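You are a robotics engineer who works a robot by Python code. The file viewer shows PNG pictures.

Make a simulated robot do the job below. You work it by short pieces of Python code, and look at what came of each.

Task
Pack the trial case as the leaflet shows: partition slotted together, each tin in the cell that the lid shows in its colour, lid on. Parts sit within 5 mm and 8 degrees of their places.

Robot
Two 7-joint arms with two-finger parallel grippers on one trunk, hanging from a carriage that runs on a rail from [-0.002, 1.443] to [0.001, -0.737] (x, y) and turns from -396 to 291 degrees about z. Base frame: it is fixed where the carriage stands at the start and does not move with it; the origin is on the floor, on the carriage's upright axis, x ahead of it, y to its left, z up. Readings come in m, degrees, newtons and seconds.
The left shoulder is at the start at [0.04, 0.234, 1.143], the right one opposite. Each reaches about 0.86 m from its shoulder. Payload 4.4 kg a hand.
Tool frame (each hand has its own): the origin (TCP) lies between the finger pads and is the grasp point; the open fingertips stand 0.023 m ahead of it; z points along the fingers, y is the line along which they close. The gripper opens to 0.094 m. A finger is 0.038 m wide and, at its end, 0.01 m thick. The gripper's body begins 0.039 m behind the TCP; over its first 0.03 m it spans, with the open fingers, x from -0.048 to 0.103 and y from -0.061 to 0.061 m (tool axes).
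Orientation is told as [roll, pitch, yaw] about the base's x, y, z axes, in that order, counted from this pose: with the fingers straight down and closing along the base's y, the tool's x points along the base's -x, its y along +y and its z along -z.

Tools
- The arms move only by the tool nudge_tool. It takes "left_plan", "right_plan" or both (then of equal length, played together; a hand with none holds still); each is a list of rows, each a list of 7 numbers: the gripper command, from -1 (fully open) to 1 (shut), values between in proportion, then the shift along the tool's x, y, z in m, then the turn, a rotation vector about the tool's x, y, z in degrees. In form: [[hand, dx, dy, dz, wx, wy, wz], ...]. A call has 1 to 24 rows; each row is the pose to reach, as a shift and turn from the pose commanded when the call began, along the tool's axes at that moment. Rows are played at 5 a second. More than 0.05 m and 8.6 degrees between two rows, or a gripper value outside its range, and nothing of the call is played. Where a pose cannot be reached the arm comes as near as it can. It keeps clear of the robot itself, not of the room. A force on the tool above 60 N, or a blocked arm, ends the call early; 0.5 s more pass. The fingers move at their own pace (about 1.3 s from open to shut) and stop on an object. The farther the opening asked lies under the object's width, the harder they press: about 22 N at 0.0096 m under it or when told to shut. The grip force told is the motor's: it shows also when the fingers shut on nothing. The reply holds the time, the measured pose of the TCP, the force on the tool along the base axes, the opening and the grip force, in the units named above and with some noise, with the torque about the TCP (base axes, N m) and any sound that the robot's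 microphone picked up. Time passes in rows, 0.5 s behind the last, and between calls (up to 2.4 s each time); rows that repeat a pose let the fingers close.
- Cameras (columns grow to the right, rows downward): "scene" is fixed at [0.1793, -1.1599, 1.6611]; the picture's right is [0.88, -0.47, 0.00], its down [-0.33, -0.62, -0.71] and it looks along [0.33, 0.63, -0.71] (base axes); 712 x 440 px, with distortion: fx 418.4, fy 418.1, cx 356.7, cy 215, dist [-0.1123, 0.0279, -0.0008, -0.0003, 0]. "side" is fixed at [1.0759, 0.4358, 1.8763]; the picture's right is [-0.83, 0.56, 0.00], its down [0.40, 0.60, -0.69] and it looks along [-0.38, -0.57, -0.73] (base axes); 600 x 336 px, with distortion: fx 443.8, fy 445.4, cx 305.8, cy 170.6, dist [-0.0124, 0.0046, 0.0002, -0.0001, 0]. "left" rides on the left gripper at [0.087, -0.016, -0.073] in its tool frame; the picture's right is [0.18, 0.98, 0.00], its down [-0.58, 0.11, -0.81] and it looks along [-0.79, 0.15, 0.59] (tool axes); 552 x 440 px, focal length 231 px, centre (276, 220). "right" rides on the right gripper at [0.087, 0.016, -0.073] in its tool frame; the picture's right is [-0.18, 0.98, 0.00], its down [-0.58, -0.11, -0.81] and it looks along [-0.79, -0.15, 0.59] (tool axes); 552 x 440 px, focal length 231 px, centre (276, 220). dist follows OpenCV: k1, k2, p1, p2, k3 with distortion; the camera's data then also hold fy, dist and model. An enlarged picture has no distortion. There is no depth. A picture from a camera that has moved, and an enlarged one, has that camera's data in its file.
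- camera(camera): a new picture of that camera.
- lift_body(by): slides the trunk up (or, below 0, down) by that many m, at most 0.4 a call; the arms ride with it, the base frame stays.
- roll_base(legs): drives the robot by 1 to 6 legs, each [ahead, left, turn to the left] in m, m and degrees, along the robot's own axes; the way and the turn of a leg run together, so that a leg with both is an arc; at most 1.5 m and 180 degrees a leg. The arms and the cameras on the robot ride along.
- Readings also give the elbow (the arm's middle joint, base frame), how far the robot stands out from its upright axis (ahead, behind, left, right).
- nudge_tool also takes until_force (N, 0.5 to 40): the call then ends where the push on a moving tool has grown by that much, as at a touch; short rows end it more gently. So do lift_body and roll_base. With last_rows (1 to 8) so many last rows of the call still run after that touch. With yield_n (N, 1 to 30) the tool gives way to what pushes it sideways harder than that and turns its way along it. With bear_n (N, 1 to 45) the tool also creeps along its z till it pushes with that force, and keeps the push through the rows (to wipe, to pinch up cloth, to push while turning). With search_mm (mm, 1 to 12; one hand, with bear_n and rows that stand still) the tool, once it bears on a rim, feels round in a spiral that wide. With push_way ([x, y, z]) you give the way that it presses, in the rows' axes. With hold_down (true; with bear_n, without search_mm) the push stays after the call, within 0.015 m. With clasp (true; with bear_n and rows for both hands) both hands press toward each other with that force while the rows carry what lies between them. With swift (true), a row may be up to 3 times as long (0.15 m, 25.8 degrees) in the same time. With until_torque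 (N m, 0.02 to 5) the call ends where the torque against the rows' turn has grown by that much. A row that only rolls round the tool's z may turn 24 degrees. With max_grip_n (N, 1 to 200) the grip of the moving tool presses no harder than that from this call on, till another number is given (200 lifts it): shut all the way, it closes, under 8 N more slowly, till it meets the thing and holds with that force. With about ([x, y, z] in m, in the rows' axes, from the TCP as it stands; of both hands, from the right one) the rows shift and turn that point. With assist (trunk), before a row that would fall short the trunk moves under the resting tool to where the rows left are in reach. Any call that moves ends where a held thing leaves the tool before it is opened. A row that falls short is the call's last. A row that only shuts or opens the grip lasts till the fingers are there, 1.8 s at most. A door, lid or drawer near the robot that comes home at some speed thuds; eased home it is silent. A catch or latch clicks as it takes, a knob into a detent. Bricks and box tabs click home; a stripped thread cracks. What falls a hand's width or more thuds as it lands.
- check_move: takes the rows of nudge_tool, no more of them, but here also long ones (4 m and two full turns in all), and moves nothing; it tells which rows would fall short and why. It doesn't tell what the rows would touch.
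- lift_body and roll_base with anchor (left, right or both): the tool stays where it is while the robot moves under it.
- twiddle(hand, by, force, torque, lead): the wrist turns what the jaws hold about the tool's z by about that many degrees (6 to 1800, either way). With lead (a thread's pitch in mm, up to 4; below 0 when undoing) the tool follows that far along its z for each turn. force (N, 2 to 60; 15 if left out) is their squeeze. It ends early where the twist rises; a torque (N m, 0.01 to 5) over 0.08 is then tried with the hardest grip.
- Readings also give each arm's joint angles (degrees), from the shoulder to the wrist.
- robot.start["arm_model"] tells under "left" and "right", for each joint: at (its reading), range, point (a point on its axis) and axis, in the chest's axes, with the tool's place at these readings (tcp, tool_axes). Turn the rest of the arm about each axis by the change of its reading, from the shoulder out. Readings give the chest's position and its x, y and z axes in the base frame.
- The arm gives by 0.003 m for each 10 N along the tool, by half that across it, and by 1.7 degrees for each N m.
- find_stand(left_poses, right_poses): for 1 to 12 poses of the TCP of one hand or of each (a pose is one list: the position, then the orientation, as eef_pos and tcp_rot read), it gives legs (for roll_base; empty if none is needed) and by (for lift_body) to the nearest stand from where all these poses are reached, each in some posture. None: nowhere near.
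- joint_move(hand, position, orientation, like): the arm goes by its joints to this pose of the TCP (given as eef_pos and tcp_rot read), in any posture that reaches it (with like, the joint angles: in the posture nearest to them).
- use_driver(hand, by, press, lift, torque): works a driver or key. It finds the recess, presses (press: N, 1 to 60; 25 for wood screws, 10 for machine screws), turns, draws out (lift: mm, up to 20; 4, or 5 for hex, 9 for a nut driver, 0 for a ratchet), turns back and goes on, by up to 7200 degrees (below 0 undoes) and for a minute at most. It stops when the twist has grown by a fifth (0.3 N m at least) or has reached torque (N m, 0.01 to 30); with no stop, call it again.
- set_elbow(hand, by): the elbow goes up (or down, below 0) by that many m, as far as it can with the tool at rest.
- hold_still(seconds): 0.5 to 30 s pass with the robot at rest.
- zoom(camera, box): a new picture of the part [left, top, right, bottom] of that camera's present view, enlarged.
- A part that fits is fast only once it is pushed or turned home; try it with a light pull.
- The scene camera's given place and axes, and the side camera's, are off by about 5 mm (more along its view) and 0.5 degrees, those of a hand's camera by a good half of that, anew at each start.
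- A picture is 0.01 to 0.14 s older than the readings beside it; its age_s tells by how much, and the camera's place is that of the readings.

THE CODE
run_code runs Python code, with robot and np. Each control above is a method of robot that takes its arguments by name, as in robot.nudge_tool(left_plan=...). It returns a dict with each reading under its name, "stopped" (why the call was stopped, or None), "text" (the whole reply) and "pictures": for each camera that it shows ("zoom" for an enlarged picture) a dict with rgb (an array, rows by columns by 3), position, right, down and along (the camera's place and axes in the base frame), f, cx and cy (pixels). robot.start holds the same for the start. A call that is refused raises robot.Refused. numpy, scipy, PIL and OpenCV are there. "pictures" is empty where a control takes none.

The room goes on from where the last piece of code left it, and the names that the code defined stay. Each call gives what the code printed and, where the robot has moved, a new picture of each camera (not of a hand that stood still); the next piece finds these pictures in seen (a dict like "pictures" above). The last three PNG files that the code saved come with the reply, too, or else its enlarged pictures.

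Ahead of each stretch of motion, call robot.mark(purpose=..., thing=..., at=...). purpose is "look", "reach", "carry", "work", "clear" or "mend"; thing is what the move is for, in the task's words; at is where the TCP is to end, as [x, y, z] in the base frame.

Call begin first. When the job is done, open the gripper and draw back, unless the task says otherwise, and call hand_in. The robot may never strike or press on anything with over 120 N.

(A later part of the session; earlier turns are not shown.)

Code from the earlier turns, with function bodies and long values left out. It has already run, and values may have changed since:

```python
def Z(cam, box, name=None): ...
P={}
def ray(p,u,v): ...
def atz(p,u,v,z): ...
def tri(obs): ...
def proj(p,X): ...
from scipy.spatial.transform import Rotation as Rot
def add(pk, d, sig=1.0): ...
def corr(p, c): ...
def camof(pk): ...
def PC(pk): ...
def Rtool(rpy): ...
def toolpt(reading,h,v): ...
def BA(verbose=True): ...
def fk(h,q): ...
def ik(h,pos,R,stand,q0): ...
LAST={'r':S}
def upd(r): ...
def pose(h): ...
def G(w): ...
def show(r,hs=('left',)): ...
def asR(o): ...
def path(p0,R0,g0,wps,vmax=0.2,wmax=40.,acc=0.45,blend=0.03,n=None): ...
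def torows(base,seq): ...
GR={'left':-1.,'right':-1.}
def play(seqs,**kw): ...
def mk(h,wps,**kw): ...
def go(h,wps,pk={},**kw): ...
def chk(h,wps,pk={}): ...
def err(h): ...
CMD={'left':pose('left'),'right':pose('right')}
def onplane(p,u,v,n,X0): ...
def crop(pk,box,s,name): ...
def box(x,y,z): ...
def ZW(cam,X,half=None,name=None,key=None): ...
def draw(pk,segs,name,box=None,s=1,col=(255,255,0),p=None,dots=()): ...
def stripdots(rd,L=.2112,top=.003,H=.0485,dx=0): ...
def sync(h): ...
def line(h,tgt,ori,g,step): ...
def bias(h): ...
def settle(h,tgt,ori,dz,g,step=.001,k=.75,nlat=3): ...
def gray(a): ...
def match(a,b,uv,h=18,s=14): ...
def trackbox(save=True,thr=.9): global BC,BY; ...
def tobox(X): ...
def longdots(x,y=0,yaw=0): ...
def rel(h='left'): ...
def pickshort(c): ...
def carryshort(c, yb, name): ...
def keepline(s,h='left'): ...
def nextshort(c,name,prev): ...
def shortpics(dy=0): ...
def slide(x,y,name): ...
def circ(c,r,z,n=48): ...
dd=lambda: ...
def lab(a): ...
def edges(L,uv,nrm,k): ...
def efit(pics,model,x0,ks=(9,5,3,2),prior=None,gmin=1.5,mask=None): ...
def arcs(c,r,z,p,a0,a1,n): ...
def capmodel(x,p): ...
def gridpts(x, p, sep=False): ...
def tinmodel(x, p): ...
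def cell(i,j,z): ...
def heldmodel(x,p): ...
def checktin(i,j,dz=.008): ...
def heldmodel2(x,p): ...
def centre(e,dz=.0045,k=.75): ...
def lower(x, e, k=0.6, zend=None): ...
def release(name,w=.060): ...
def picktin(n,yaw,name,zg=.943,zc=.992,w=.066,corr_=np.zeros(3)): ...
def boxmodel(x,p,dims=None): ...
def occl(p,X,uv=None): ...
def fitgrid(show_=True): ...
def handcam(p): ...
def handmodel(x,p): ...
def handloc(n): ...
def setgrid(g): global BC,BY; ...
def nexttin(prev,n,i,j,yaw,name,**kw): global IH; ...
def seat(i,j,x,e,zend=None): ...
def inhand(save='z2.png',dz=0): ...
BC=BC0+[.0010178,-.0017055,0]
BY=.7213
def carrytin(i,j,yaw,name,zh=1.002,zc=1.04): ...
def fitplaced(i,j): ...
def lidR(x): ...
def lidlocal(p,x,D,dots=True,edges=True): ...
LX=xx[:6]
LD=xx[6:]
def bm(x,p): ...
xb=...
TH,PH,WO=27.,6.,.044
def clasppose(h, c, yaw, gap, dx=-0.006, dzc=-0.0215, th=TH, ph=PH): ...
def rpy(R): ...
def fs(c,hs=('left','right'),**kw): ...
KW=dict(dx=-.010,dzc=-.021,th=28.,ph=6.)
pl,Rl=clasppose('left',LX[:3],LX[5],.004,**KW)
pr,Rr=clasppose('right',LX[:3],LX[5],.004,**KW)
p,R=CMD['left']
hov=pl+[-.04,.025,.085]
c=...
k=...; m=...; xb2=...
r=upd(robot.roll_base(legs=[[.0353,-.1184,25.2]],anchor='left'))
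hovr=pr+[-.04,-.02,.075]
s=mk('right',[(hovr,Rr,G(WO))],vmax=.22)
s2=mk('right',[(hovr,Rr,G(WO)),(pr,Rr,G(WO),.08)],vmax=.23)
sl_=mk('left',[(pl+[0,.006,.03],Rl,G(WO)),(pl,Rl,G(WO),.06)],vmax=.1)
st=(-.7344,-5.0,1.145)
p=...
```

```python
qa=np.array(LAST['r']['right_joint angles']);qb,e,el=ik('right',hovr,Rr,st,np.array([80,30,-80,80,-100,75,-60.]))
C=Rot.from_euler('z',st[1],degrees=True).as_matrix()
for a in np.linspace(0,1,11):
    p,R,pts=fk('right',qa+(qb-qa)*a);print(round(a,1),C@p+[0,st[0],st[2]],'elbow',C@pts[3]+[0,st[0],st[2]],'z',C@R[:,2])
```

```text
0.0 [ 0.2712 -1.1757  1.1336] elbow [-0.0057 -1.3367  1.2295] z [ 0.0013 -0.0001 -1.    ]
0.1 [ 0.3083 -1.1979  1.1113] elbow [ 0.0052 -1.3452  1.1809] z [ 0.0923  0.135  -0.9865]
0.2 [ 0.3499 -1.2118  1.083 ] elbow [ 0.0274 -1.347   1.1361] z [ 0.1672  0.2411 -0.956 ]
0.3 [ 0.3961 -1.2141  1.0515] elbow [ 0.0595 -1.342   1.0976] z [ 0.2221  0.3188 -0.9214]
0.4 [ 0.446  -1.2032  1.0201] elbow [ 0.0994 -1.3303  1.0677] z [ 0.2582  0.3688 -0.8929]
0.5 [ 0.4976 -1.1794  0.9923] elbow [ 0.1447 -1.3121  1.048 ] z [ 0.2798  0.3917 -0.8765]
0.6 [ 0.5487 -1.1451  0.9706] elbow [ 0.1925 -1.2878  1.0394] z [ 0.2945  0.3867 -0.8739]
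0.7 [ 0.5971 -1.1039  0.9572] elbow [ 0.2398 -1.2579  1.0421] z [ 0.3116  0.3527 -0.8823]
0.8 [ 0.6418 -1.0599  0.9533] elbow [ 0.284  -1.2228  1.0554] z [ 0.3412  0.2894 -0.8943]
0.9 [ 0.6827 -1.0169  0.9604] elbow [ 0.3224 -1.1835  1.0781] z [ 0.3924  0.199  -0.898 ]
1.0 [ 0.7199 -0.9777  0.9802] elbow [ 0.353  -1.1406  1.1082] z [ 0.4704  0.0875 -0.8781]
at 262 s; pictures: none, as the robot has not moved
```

```python
robot.mark(purpose='reach',thing='lid',at=pr.tolist())
r=upd(robot.joint_move(hand='right',position=hovr.tolist(),orientation=rpy(Rr).tolist(),like=[float(v) for v in np.round(qb)]));show(r,('left','right'))
CMD['right']=(hovr,Rr);err('right');err('left')
assert np.linalg.norm(pose('right')[0]-hovr)<.006
pl,Rl=clasppose('left',LX[:3],LX[5],.005,**KW);pr,Rr=clasppose('right',LX[:3],LX[5],.005,**KW)
sL=mk('left',[(pl+[0,.005,.028],Rl,G(WO),.1,.015),(pl,Rl,G(WO),.04)],vmax=.1,n=10)
sR=mk('right',[(pr+[0,-.005,.028],Rr,G(WO),.1,.015),(pr,Rr,G(WO),.04)],vmax=.1,n=10)
c=robot.check_move(left_plan=torows(CMD['left'],sL),right_plan=torows(CMD['right'],sR))['text'];print(c)
```

```text
t 265.3 stopped: None
  left [0.7308, -0.6652, 0.9897] [28.0, -5.0, -95.6] F [0.2, -0.8, -0.5] T [-0.02, 0.01, 0.0] w 0.0439 g 0.1 q [84.9, 23.4, -82.6, 69.3, 66.6, -70.4, -41.4]
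  right [0.7194, -0.9766, 0.9803] [28.1, 5.2, -89.4] F [0.8, -0.1, 1.2] T [0.02, -0.01, 0.03] w 0.0938 g 0.1 q [83.0, 26.5, -79.8, 64.9, -110.0, 67.4, -54.7]
meas-cmd mm [-0.5385  1.0591  0.121 ] deg [-0.0959  0.0294 -0.1414]
meas-cmd mm [0.1 0.  0.2] deg [0. 0. 0.]
every row is in reach
at 265 s; pictures: scene, right, side
```

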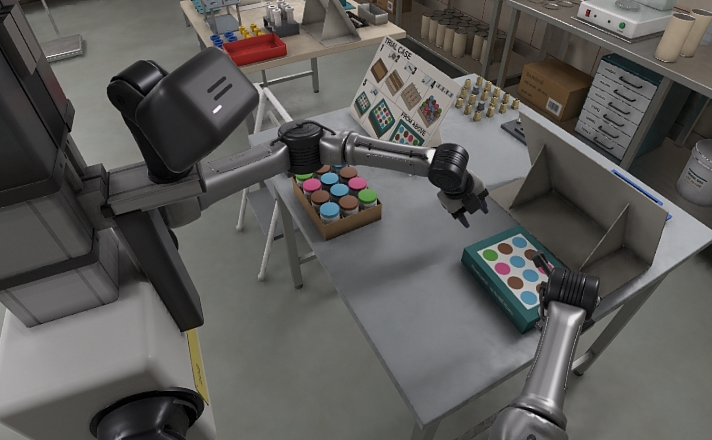

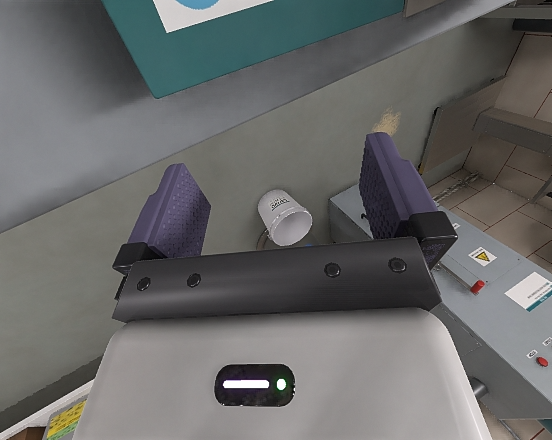

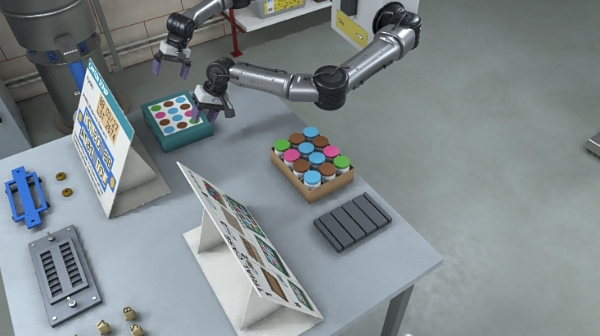

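```python
def tipdots(h):
    w=LAST['r'][h+'_grip_width'];return [toolpt(LAST['r'],h,[a,s*b,.023]) for a in(-.019,.019) for s in(-1,1) for b in(w/2,w/2+.01)]
P['sd_c']=Z('side',[135,40,245,135]);draw('sd_c',[],'z1.png',(100,20,520,336),2,dots=tipdots('left')+tipdots('right'))
ZW('scene',pose('left')[0],key='sc_c');draw('sc_c',[],'z2.png',(200,80,520,360),2,dots=tipdots('left'))
```

```text
at 265 s; pictures: z1.png, z2.png
```

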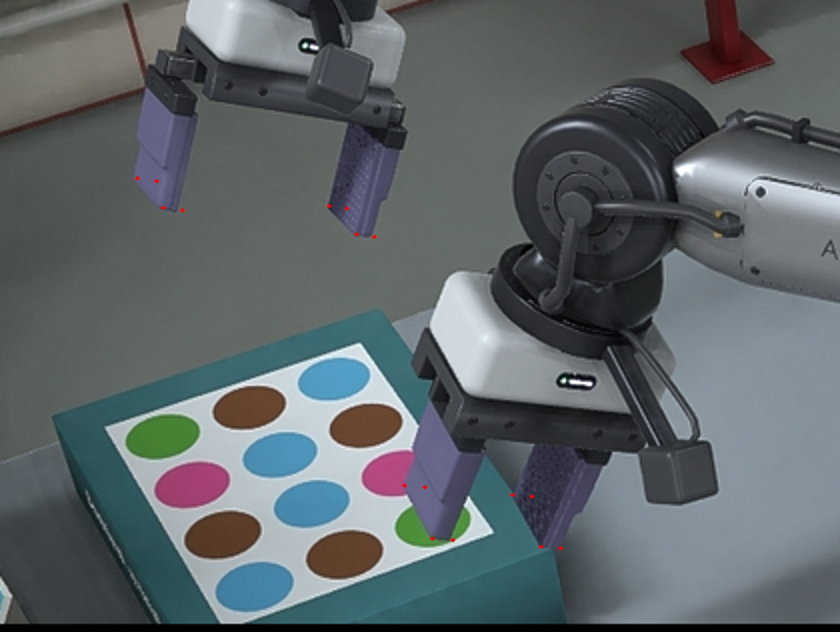

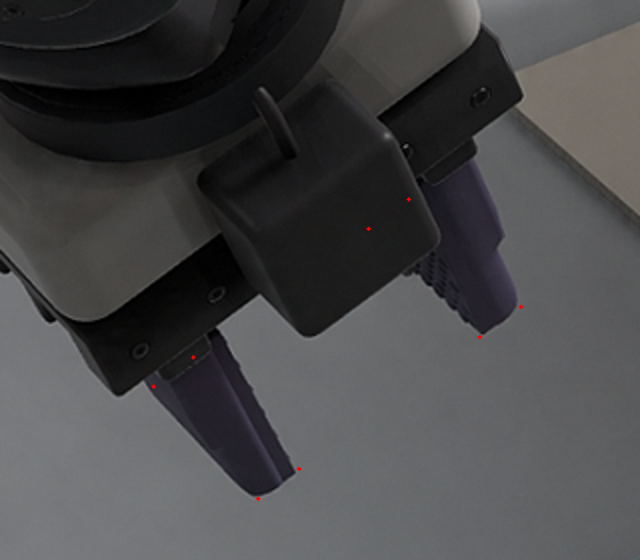

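```python
r=play({'left':sL,'right':sR});show(r,('left','right'));err('left');err('right')
P['sd_c']=Z('side',[135,65,235,160]);draw('sd_c',[],'z1.png',(120,10,500,330),2,dots=tipdots('left')+tipdots('right'))
P['sc_c']=Z('scene',[440,190,600,345],'z2.png')
```

```text
t 267.7 stopped: None
  left [0.7688, -0.6776, 0.9079] [28.3, -5.3, -95.1] F [0.4, -0.5, 0.6] T [-0.02, -0.02, 0.0] w 0.0439 g 0.0 q [78.5, 14.8, -82.5, 50.8, 64.7, -60.9, -49.1]
  right [0.7597, -0.9593, 0.9054] [27.9, 5.3, -89.4] F [1.0, -0.5, 0.6] T [0.0, 0.03, 0.0] w 0.0441 g 0.0 q [78.3, 15.8, -80.3, 44.7, -109.7, 58.9, -63.6]
  | left joints allow a turn about the tool's z of: [120.0, -270.0]
  | right joints allow a turn about the tool's z of: [240.0, -110.0]
meas-cmd mm [-1.3031  0.2748  2.721 ] deg [-0.0191 -0.1676 -0.1788]
meas-cmd mm [-0.2022 -0.6415  0.221 ] deg [ 0.0018  0.2297 -0.1229]
at 268 s; pictures: scene, right, left, side, z1.png, z2.png
```

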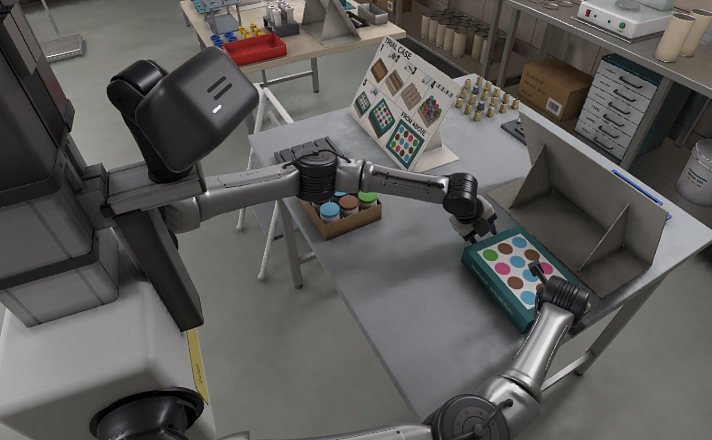

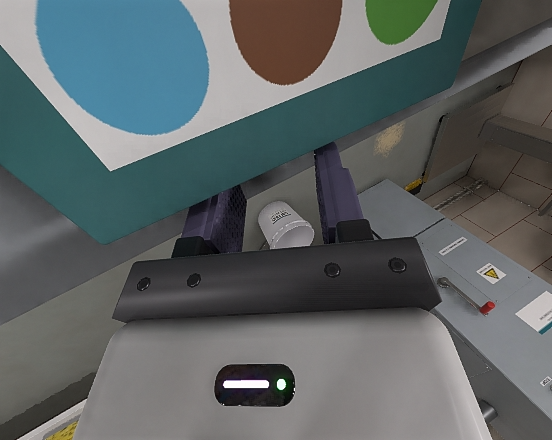

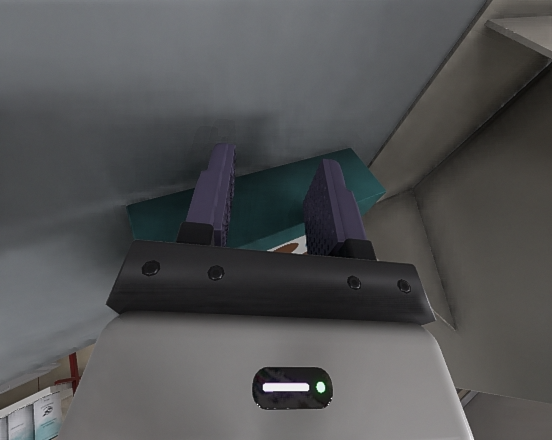

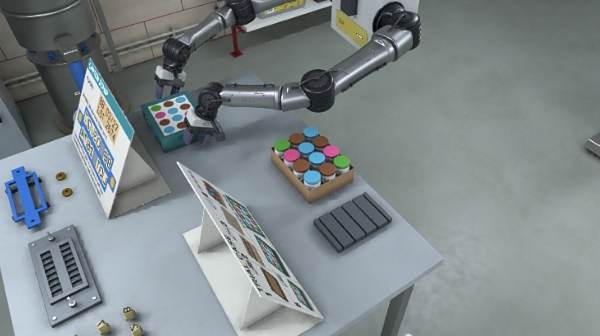

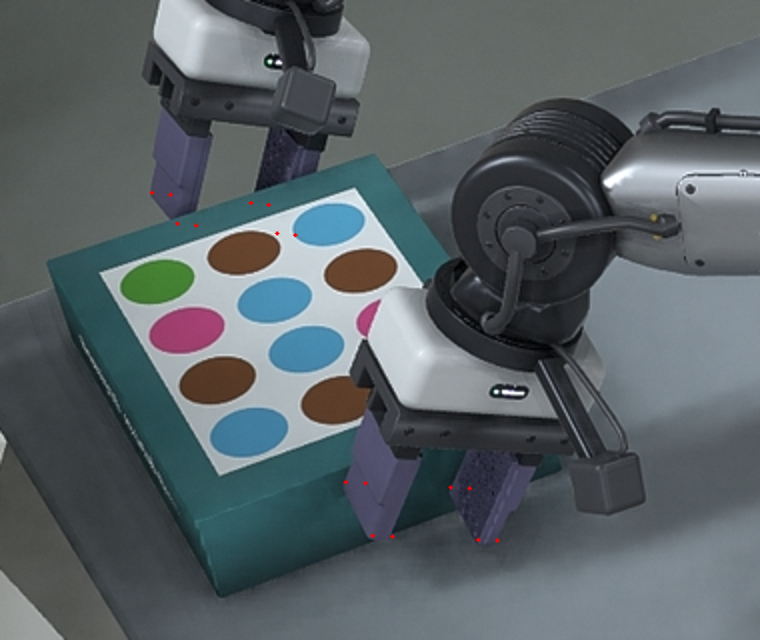

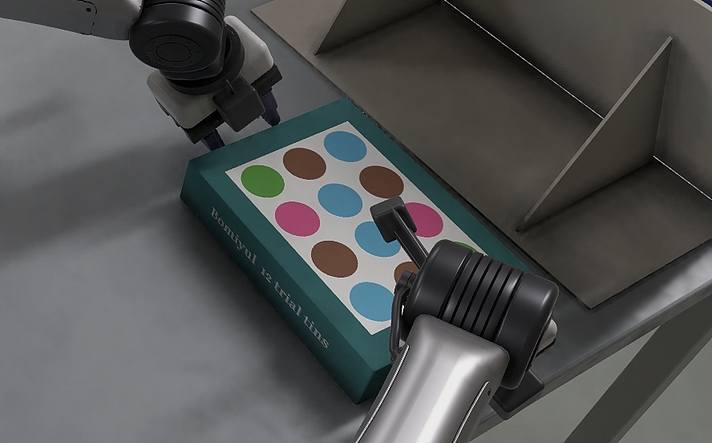

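```python
def midpt(): return (CMD['left'][0]+CMD['right'][0])/2
def claspmove(seq,f=10,**kw):
    """seq: list of (shift of the middle in base axes, rotation vector in degrees, base axes)"""
    M=midpt();pr_,Rr_=CMD['right'];plans={}
    for h in('left','right'):
        R=CMD[h][1];plans[h+'_plan']=[[GR[h]]+(R.T@np.array(d,float)).tolist()+(R.T@np.array(w,float)).tolist() for d,w in seq]
    r=upd(robot.nudge_tool(**plans,bear_n=f,clasp=True,about=(Rr_.T@(M-pr_)).tolist(),**kw))
    d,w=seq[-1];Q=Rot.from_rotvec(np.radians(w)).as_matrix()
    for h in('left','right'): CMD[h]=(M+d+Q@(CMD[h][0]-M),Q@CMD[h][1])
    show(r,('left','right'));print([ (k,r[k]) for k in r if 'mean' in k]);err('left');err('right');return r
robot.mark(purpose='reach',thing='lid',at=pr.tolist())
r=claspmove([(np.zeros(3),np.zeros(3))]*6)
def fitlid(x0,boxes=None,ks=(8,5,3,2)):
    pics=[]
    for cam,key,half in(('scene','sc_l',75),('side','sd_l',62)):
        ZW(cam,x0[:3]-[0,0,.025],half=half,key=key);pics.append(PC(key))
    xx,m,k=efit(pics,lambda x,p:lidlocal(p,x,LD),x0,ks=ks,prior=[.005]*3+[.03]*3,gmin=2.0)
    print('lid',xx[:3],'rpy',np.degrees(xx[3:]),'fit',round(m,2),k)
    draw('sc_l',[],'z1.png',dots=lidlocal(pics[0],xx,LD)[0]);draw('sd_l',[],'z2.png',dots=lidlocal(pics[1],xx,LD)[0]);return xx
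LX1=fitlid(LX)
```

```text
t 269.0 stopped: None
  left [0.7717, -0.6831, 0.906] [28.2, -4.7, -94.6] F [-0.1, 9.8, -0.2] T [0.21, 0.02, 0.05] w 0.0439 g 0.1 q [78.6, 13.6, -82.6, 49.5, 64.1, -61.3, -48.9]
  right [0.7612, -0.9545, 0.9041] [28.0, 4.7, -89.7] F [-0.2, -9.6, 0.5] T [-0.21, 0.01, -0.07] w 0.0441 g 0.1 q [78.4, 15.1, -80.7, 44.5, -110.3, 59.0, -62.7]
  | left joints allow a turn about the tool's z of: [120.0, -270.0]
  | right joints allow a turn about the tool's z of: [240.0, -110.0]
[('left_mean force', [0.29, 7.14, 0.1]), ('right_mean force', [-0.3, -7.24, 0.05])]
meas-cmd mm [ 1.5969 -5.2252  0.821 ] deg [ 0.5878 -0.1182  0.3116]
meas-cmd mm [ 1.2978  4.1585 -1.079 ] deg [-0.5967  0.1247 -0.4328]
lid [ 0.7845 -0.8189  0.9095] rpy [ 0.1231 -0.022  -2.0898] fit 0.19 388
at 269 s; pictures: scene, right, left, side, z1.png, z2.png
```

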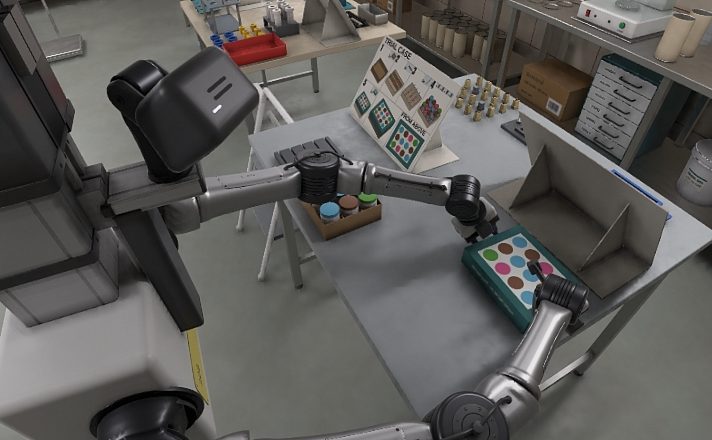

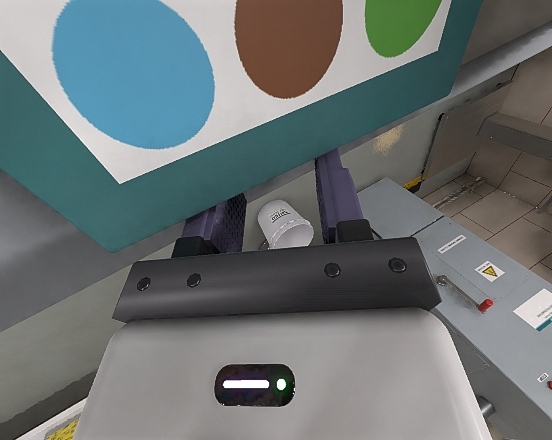

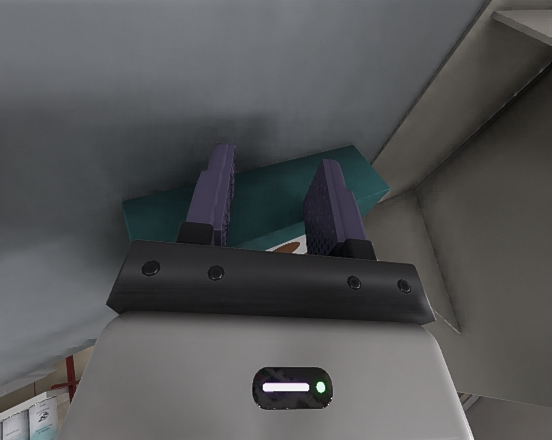

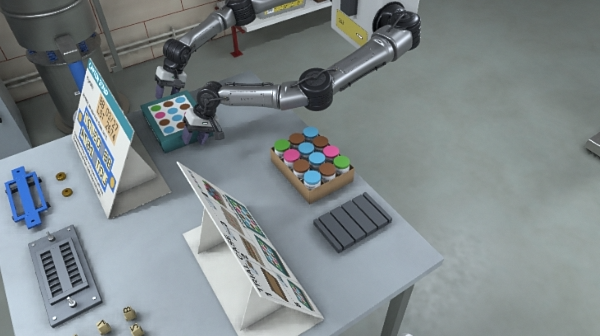

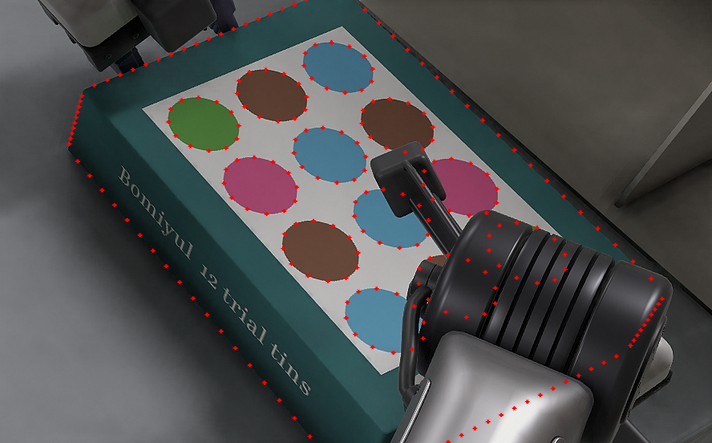

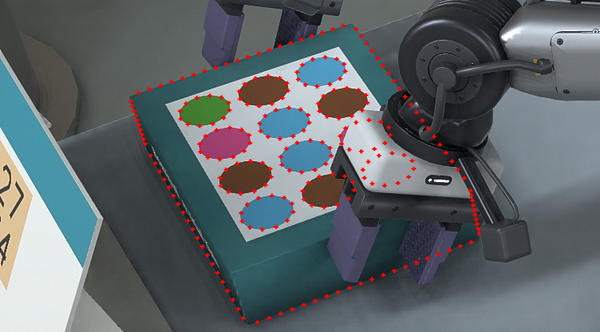

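```python
for h,s_ in(('left',-1),('right',1)): CMD[h]=(CMD[h][0]+[0,s_*.006,0],CMD[h][1])
def lidpath(wps,**kw):
    I=np.eye(3);s=path(np.zeros(3),I,0,[(w[0],Rot.from_rotvec(np.radians(w[1])).as_matrix(),0)+tuple(w[2:]) for w in wps],**kw)
    return [(p,np.degrees(Rot.from_matrix(R).as_rotvec())) for p,R,g in s]
robot.mark(purpose='carry',thing='lid',at=(np.array([.5172,-.3739,.9415])+CMD['left'][0]-LX[:3]).tolist())
r=claspmove(lidpath([([0,0,.03],[0,0,0])],vmax=.05,acc=.15))
LX1=fitlid(LX1+[0,0,.03,0,0,0])
```

```text
t 270.4 stopped: None
  left [0.7696, -0.6835, 0.9353] [28.3, -4.8, -94.6] F [-0.1, 9.7, -0.1] T [0.2, 0.02, 0.04] w 0.0439 g 0.1 q [80.7, 14.4, -81.6, 51.5, 64.7, -64.2, -48.6]
  right [0.7591, -0.9548, 0.9339] [28.0, 4.7, -89.8] F [-1.2, -8.6, 0.3] T [-0.24, 0.02, -0.07] w 0.0441 g 0.1 q [80.7, 16.1, -80.4, 46.7, -109.8, 61.7, -61.8]
  | left joints allow a turn about the tool's z of: [120.0, -260.0]
  | right joints allow a turn about the tool's z of: [240.0, -110.0]
[]
meas-cmd mm [-0.5031  0.3748  0.121 ] deg [ 0.4799 -0.2092  0.3204]
meas-cmd mm [-0.8022 -2.1415 -1.279 ] deg [-0.5966  0.1253 -0.5328]
lid [ 0.7871 -0.8193  0.9349] rpy [ 0.3846  5.8083 -1.9938] fit 0.21 386
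at 270 s; pictures: scene, right, left, side, z1.png, z2.png
```

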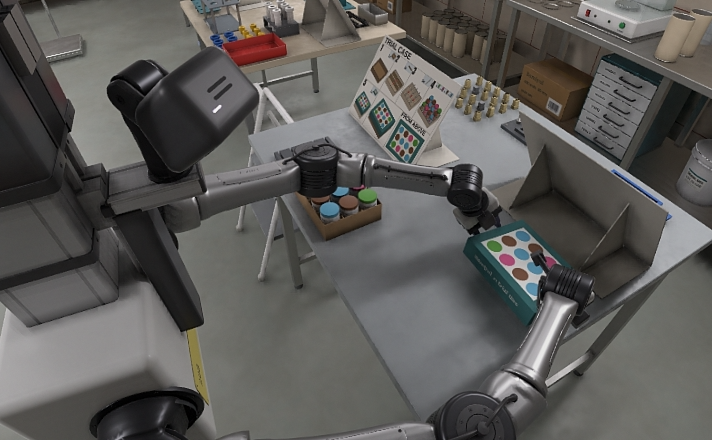

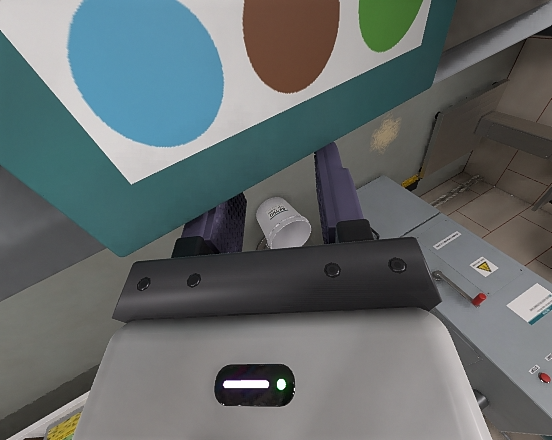

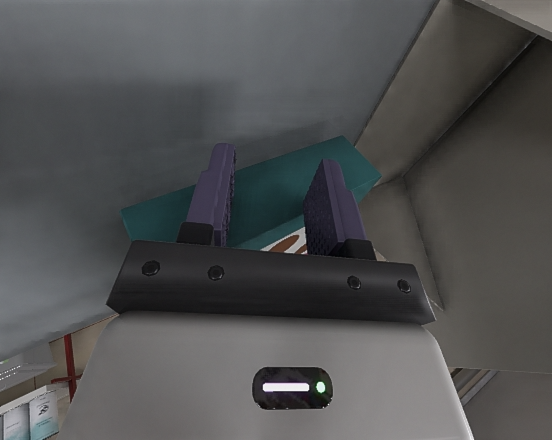

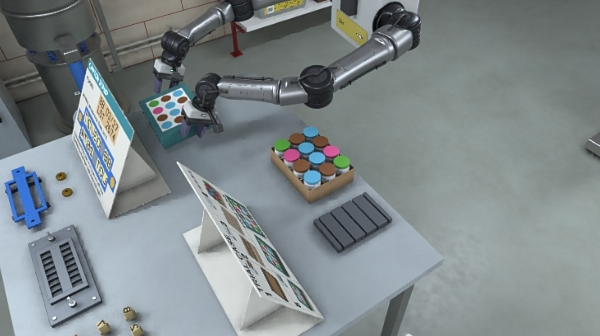

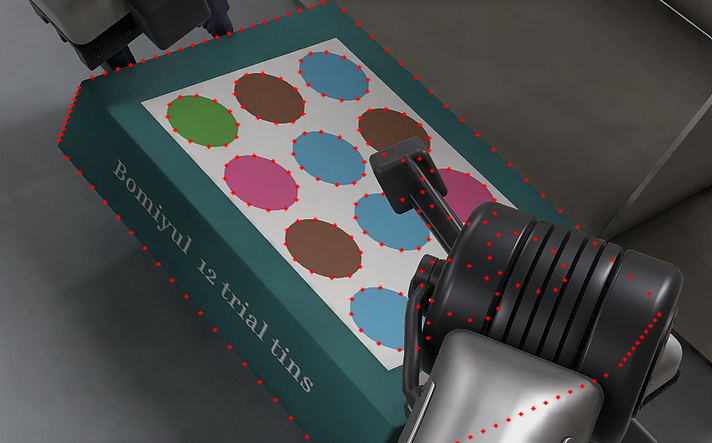

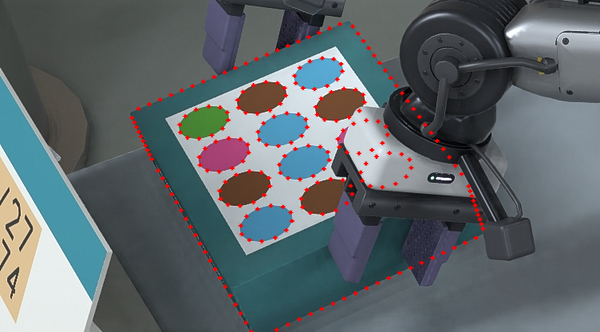

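```python
a=fitlid(LX1,ks=(5,3,2))
r=upd(robot.hold_still(seconds=0.6));show(r,('left','right'));print([(k,r[k]) for k in r if 'mean' in k])
b=fitlid(a,ks=(6,4,2))
Z('left',[100,110,400,280],'z1.png');Z('right',[150,90,400,270],'z2.png');ZW('side',b[:3]+[0,.1,0],name='z3.png')
```

```text
lid [ 0.7871 -0.8194  0.9349] rpy [ 0.379   5.8161 -1.9736] fit 0.24 386
t 271.0 stopped: None
  left [0.7697, -0.6835, 0.9353] [28.3, -4.8, -94.6] F [-0.6, 10.1, -0.2] T [0.23, -0.02, 0.07] w 0.0439 g 0.2 q [80.7, 14.4, -81.5, 51.4, 64.7, -64.1, -48.6]
  right [0.7591, -0.9549, 0.9341] [28.0, 4.7, -89.7] F [-1.4, -9.9, 0.0] T [-0.21, 0.0, -0.08] w 0.0441 g 0.0 q [80.7, 16.1, -80.4, 46.7, -109.7, 61.7, -61.9]
[('left_mean force', [0.09, 9.1, -0.63]), ('right_mean force', [-0.65, -9.42, -0.26])]
lid [ 0.787  -0.8194  0.9352] rpy [ 0.2508  5.8188 -1.9938] fit 0.27 385
at 271 s; pictures: scene, side, z1.png, z2.png, z3.png
```

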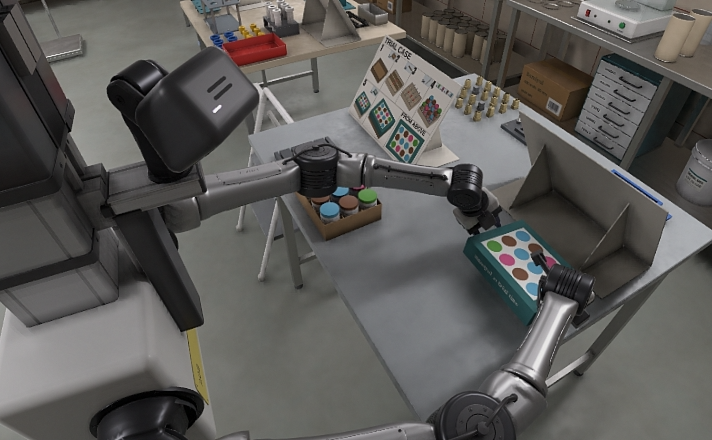

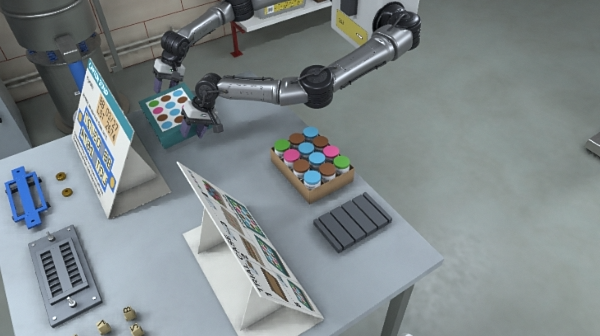

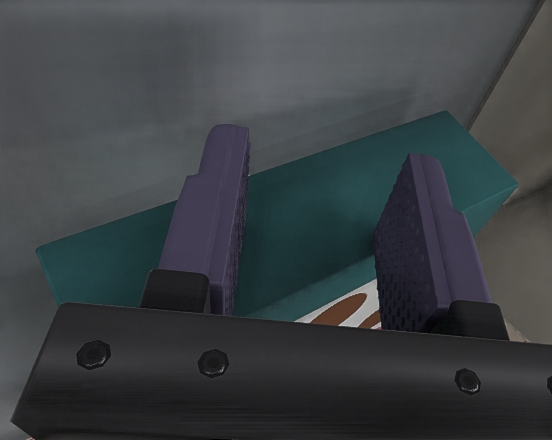

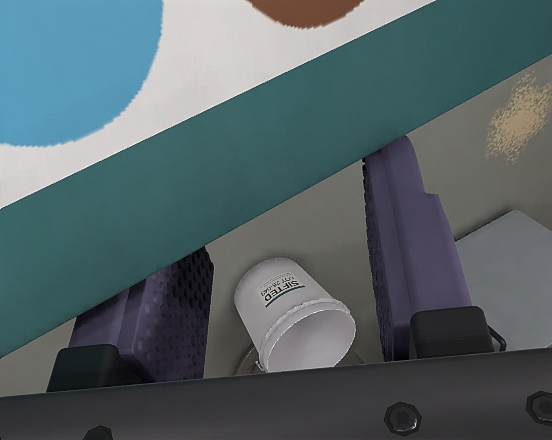

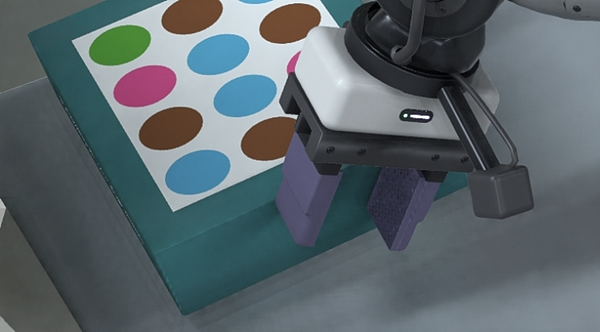

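```python
robot.mark(purpose='mend',thing='lid',at=(CMD['left'][0]-[0,0,.03]).tolist())
r=claspmove(lidpath([([0,0,-.0295],[0,0,0])],vmax=.035,acc=.12),f=7)
LX1=fitlid(np.r_[LX[:3]+[.001,0,0],0,0,LX[5]])
```

```text
t 272.6 stopped: None
  left [0.7713, -0.6829, 0.9071] [28.4, -5.0, -94.9] F [0.7, 7.5, 0.7] T [0.13, -0.02, 0.06] w 0.0439 g 0.2 q [78.3, 13.8, -81.6, 49.9, 63.6, -61.6, -49.0]
  right [0.7599, -0.9545, 0.9057] [28.1, 5.0, -89.6] F [-0.7, -6.4, 0.3] T [-0.14, 0.01, -0.05] w 0.0441 g 0.1 q [78.5, 15.3, -80.7, 44.7, -110.0, 58.9, -62.8]
  | left joints allow a turn about the tool's z of: [120.0, -270.0]
  | right joints allow a turn about the tool's z of: [240.0, -110.0]
[]
meas-cmd mm [1.1969 0.9748 1.421 ] deg [ 0.2715 -0.2925  0.0297]
meas-cmd mm [-0.0022 -1.8415  0.021 ] deg [-0.2958  0.0276 -0.3415]
lid [ 0.7859 -0.8189  0.9094] rpy [ 0.0925 -0.0252 -2.125 ] fit 0.2 389
at 273 s; pictures: scene, right, left, side, z1.png, z2.png
```

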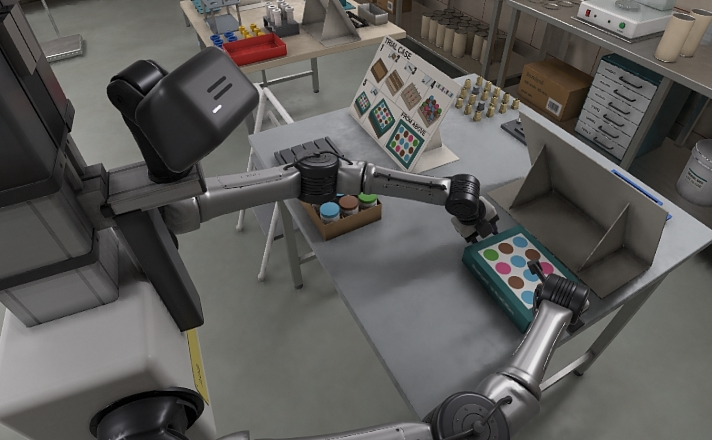

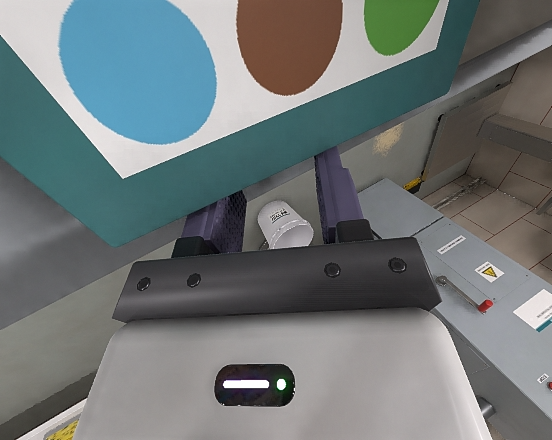

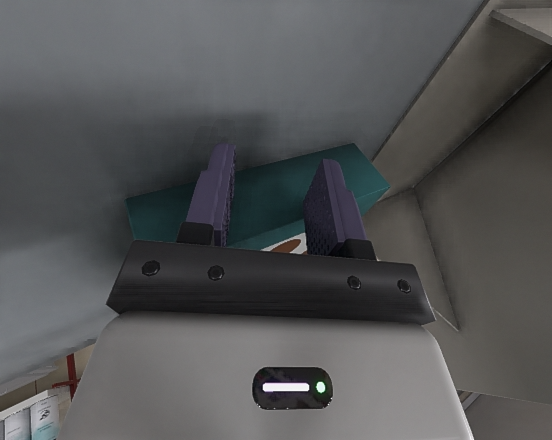

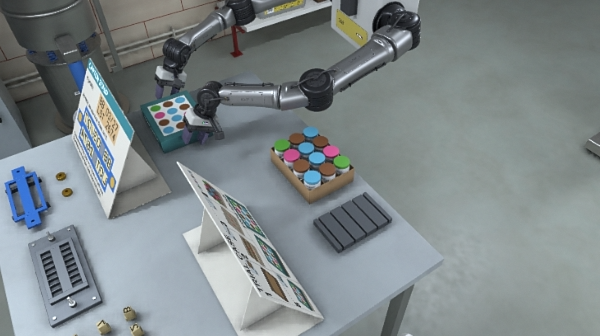

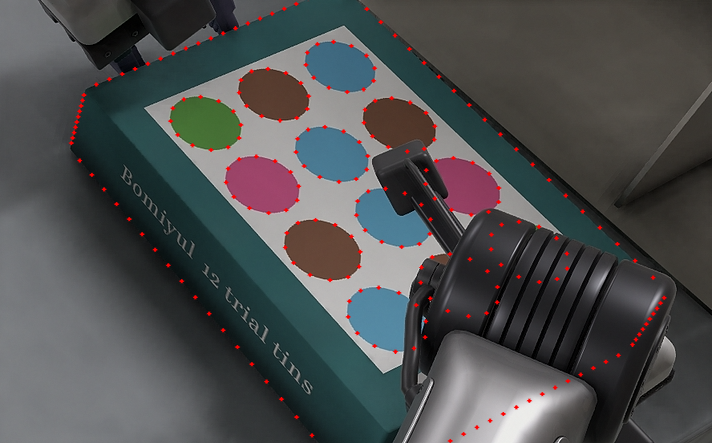

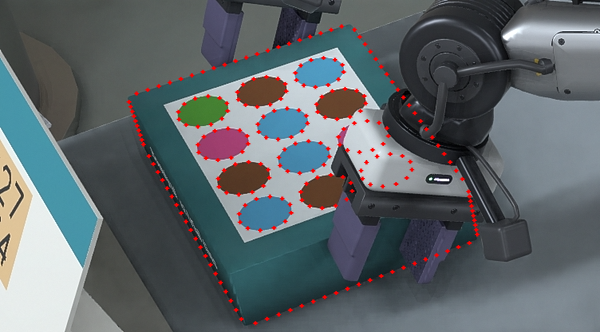

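```python
CMD['left']=(np.array([.7710,-.6840,.9066]),CMD['left'][1]);CMD['right']=(np.array([.7600,-.9535,.9050]),CMD['right'][1])
KW=dict(dx=-.002,dzc=-.024,th=28.,ph=6.)
seqs={}
for h,s_ in(('left',1),('right',-1)):
    p,R=clasppose(h,LX1[:3],LX1[5],.002,**KW);p0=CMD[h][0];o=np.array([0,s_*.004,0])
    seqs[h]=[(p0+o*.6,R,G(WO)),(p0+o+(p-p0)*[.2,0,.2],R,G(WO)),(p0+o+(p-p0)*[.65,0,.65],R,G(WO)),(p+o*.2,R,G(WO)),(p,R,G(WO))]
print(robot.check_move(**{h+'_plan':torows(CMD[h],s) for h,s in seqs.items()})['text'])
r=play(seqs);show(r,('left','right'));err('left');err('right')
assert abs(r['left_wrist_force'][2])<3 and abs(r['right_wrist_force'][2])<3
r=claspmove([(np.zeros(3),np.zeros(3))]*6,f=22)
LX1=fitlid(LX1)
```

```text
every row is in reach
t 273.9 stopped: None
  left [0.7787, -0.6827, 0.9016] [28.3, -5.2, -95.1] F [0.0, 3.9, 0.4] T [0.06, 0.03, 0.04] w 0.0439 g 0.0 q [78.0, 12.2, -81.0, 45.8, 64.4, -60.3, -51.8]
  right [0.7708, -0.955, 0.9029] [28.1, 5.3, -89.4] F [0.0, -3.3, 0.6] T [-0.05, -0.02, -0.01] w 0.0441 g 0.0 q [78.5, 12.5, -79.9, 38.5, -108.5, 57.9, -67.0]
  | left joints allow a turn about the tool's z of: [120.0, -260.0]
  | right joints allow a turn about the tool's z of: [240.0, -100.0]
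meas-cmd mm [-1.4812 -1.5484 -0.4681] deg [ 0.0804 -0.1763 -0.1346]
meas-cmd mm [0.8145 0.9314 0.8319] deg [ 0.0041  0.0306 -0.0971]
t 275.3 stopped: None
  left [0.7803, -0.6834, 0.9022] [28.2, -4.0, -93.9] F [2.0, 21.9, 0.3] T [0.49, 0.02, 0.07] w 0.0439 g 0.0 q [78.2, 11.1, -81.3, 44.3, 63.5, -61.1, -51.2]
  right [0.7708, -0.954, 0.9031] [27.9, 4.2, -90.0] F [-0.3, -21.7, -0.1] T [-0.48, -0.02, -0.09] w 0.0441 g 0.1 q [78.8, 11.9, -80.6, 37.9, -109.5, 58.3, -66.0]
  | left joints allow a turn about the tool's z of: [120.0, -260.0]
  | right joints allow a turn about the tool's z of: [240.0, -100.0]
[('left_mean force', [0.44, 17.53, 0.12]), ('right_mean force', [-0.7, -17.38, 0.0])]
meas-cmd mm [ 0.1188 -2.2484  0.1319] deg [ 1.2864 -0.1689  1.0554]
meas-cmd mm [0.8145 1.9314 1.0319] deg [-1.0969  0.2232 -0.6808]
lid [ 0.7883 -0.8189  0.9094] rpy [ 0.0905 -0.0671 -1.9879] fit 0.18 379
at 275 s; pictures: scene, right, left, side, z1.png, z2.png
```

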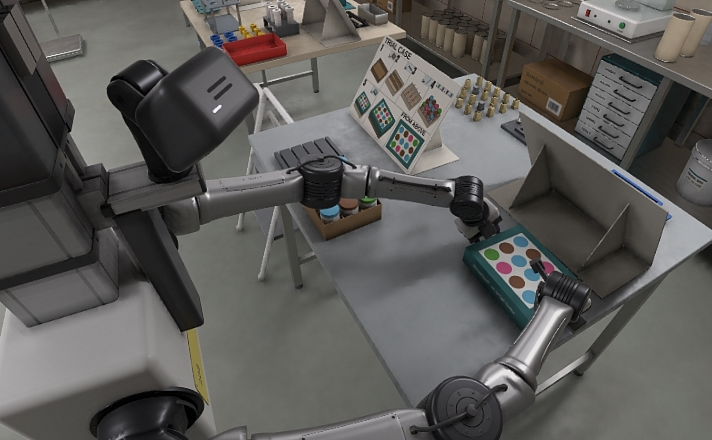

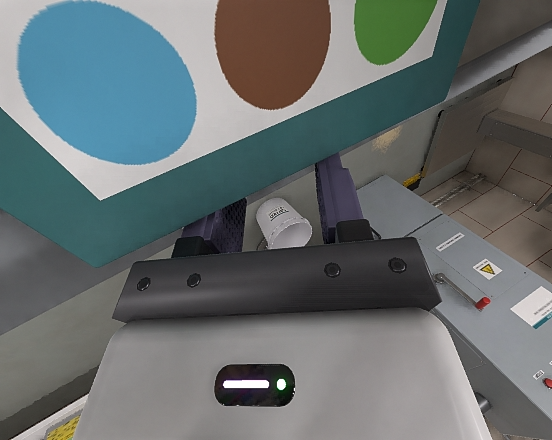

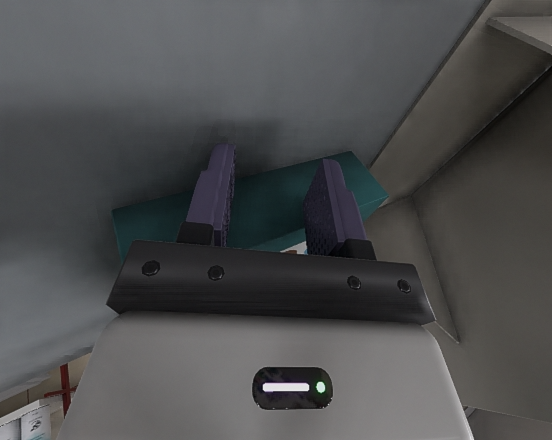

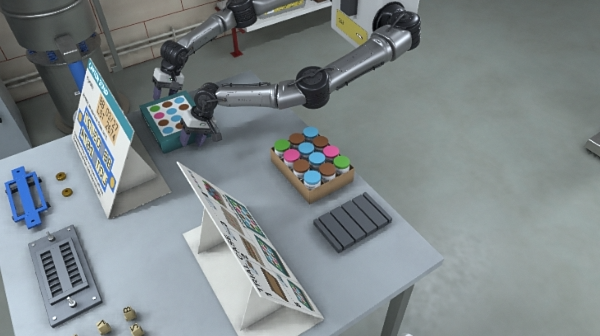

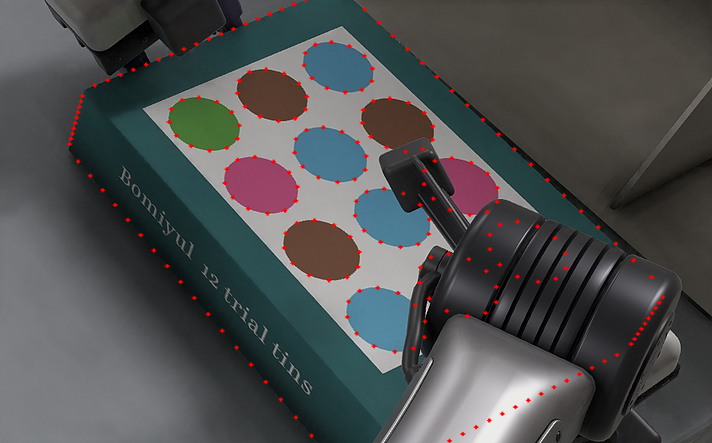

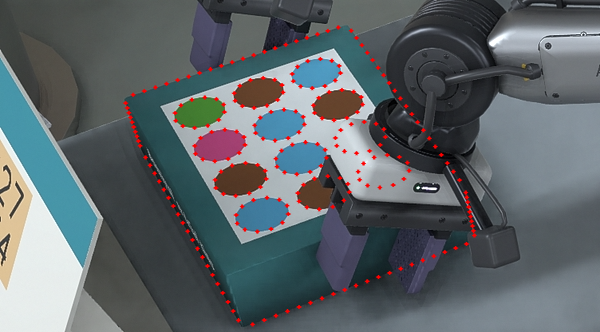

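```python
TC=np.array([.5172,-.3739]);TY=.70
for h in('left','right'): CMD[h]=(pose(h)[0],CMD[h][1])
robot.mark(purpose='carry',thing='lid',at=(np.r_[TC,.9415]+CMD['left'][0]-LX1[:3]).tolist())
dyaw=TY-np.degrees(LX1[5]);dx=TC[0]-LX1[0]
seq=lidpath([([0,0,.02],[0,0,0],.05,.012),([dx,0,.024],[0,0,dyaw],.12)],vmax=.12,acc=.2);print(len(seq))
M=midpt();cp={h+'_plan':torows(CMD[h],[(M+d+Rot.from_rotvec(np.radians(w)).apply(CMD[h][0]-M),Rot.from_rotvec(np.radians(w)).as_matrix()@CMD[h][1],GR[h]) for d,w in seq]) for h in('left','right')}
c=robot.check_move(**cp)['text'];print(c);assert 'every row' in c
r=claspmove(seq,f=22)
LX2=fitlid(np.r_[LX1[:3]+[dx,0,.024],0,0,np.radians(TY)]);print(r['chest position'])
```

```text
16
every row is in reach
t 279.0 stopped: None
  left [0.502, -0.6841, 0.9242] [28.0, -3.9, -91.6] F [-0.3, 23.1, -0.4] T [0.47, -0.02, 0.12] w 0.0439 g 0.0 q [72.6, 34.1, -82.9, 119.2, 48.2, -89.2, -2.8]
  right [0.5067, -0.9526, 0.9273] [28.2, 3.9, -87.6] F [-1.0, -22.7, -0.5] T [-0.48, 0.01, -0.11] w 0.0441 g 0.1 q [74.8, 47.6, -84.0, 117.8, -125.4, 74.2, -23.4]
  | left joints allow a turn about the tool's z of: [210.0, -220.0]
  | right joints allow a turn about the tool's z of: [240.0, -180.0]
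[]
meas-cmd mm [-0.8446 -0.7739 -2.    ] deg [1.3991 0.0831 0.6514]
meas-cmd mm [0.6548 1.4739 0.2   ] deg [-1.3903 -0.1395 -0.9933]
lid [ 0.5181 -0.8191  0.9329] rpy [-0.0408  0.4199  0.5179] fit 0.19 399
[0.0007, -0.7332, 1.1451]
at 279 s; pictures: scene, right, left, side, z1.png, z2.png
```

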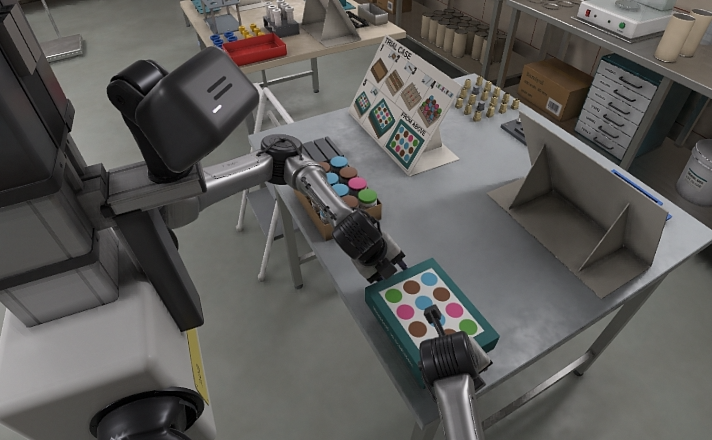

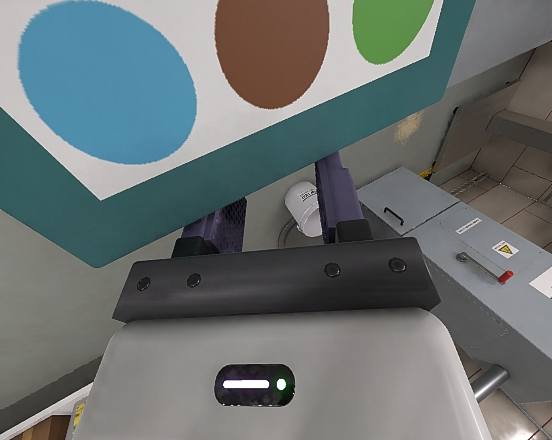

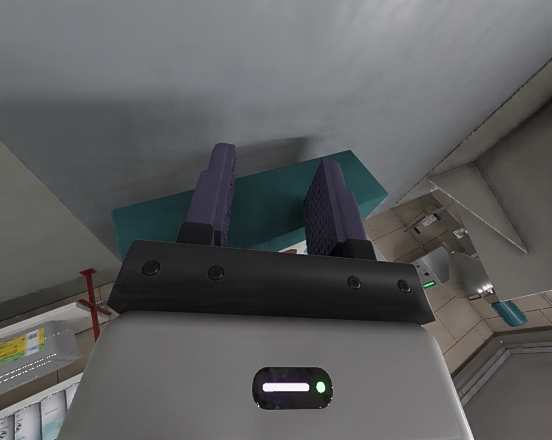

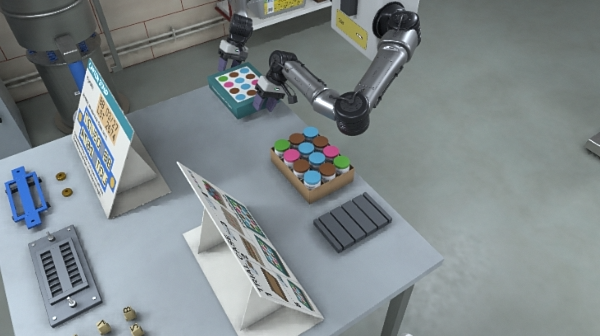

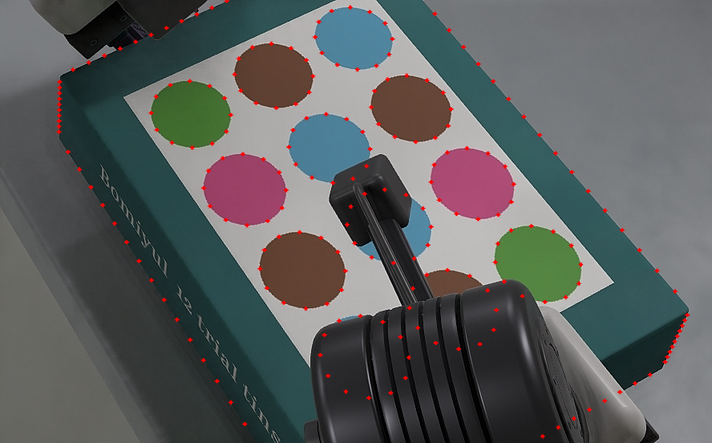

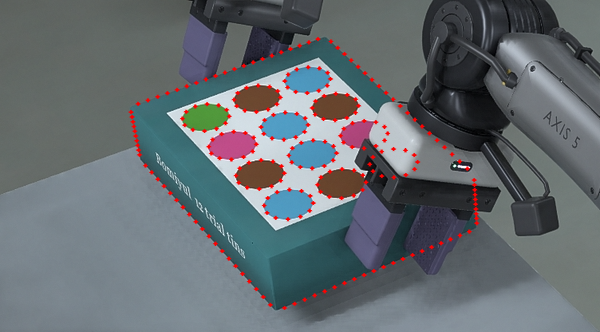

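```python
r=upd(robot.lift_body(by=.075));show(r,('left','right'))
assert abs(r['left_wrist_force'][1])>15
LX3=fitlid(LX2+[0,0,.075,0,0,0])
assert LX3[2]>1.0 and abs(np.degrees(LX3[4]))<2
D=(TC[1]-LX3[1])*1.008;hd=np.radians(-5.0)
r=upd(robot.roll_base(legs=[[D*np.sin(hd),D*np.cos(hd),0]]));show(r,('left','right'));print(r['chest position'],r['robot x, y, heading'])
mid0=midpt()
for h in('left','right'): CMD[h]=(pose(h)[0],CMD[h][1])
LX4=fitlid(np.r_[LX2[:3]+midpt()-mid0,LX3[3:]])
```

```text
t 280.4 stopped: None
  left [0.5033, -0.6846, 0.9992] [28.0, -4.0, -91.7] F [0.6, 22.3, -0.6] T [0.47, 0.04, 0.15] w 0.044 g 0.1 q [72.5, 34.1, -83.0, 119.1, 48.2, -89.0, -2.9]
  right [0.5071, -0.9549, 1.0016] [28.2, 4.0, -87.7] F [-0.3, -21.8, -0.7] T [-0.51, -0.01, -0.12] w 0.0441 g 0.1 q [75.0, 47.6, -84.3, 117.7, -125.3, 73.9, -23.4]
lid [ 0.5176 -0.8191  1.0065] rpy [0.019  0.7009 0.511 ] fit 0.28 398
t 296.9 stopped: None
  left [0.5028, -0.2327, 1.0002] [28.0, -4.0, -91.9] F [-0.6, 23.1, 0.3] T [0.47, -0.01, 0.15] w 0.0438 g 0.1 q [72.6, 34.1, -82.9, 119.2, 48.2, -89.1, -2.7]
  right [0.505, -0.5044, 1.0016] [28.2, 3.9, -88.0] F [-0.7, -22.3, 0.3] T [-0.46, 0.01, -0.08] w 0.0443 g 0.8 q [75.1, 47.6, -84.2, 117.7, -125.2, 74.0, -23.5]
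[0.0003, -0.2796, 1.2202] [-0.0017, -0.2798, -5.5]
lid [ 0.5166 -0.3701  1.0074] rpy [-0.2245  0.7788  0.147 ] fit 0.33 357
at 297 s; pictures: scene, right, left, side, z1.png, z2.png
```

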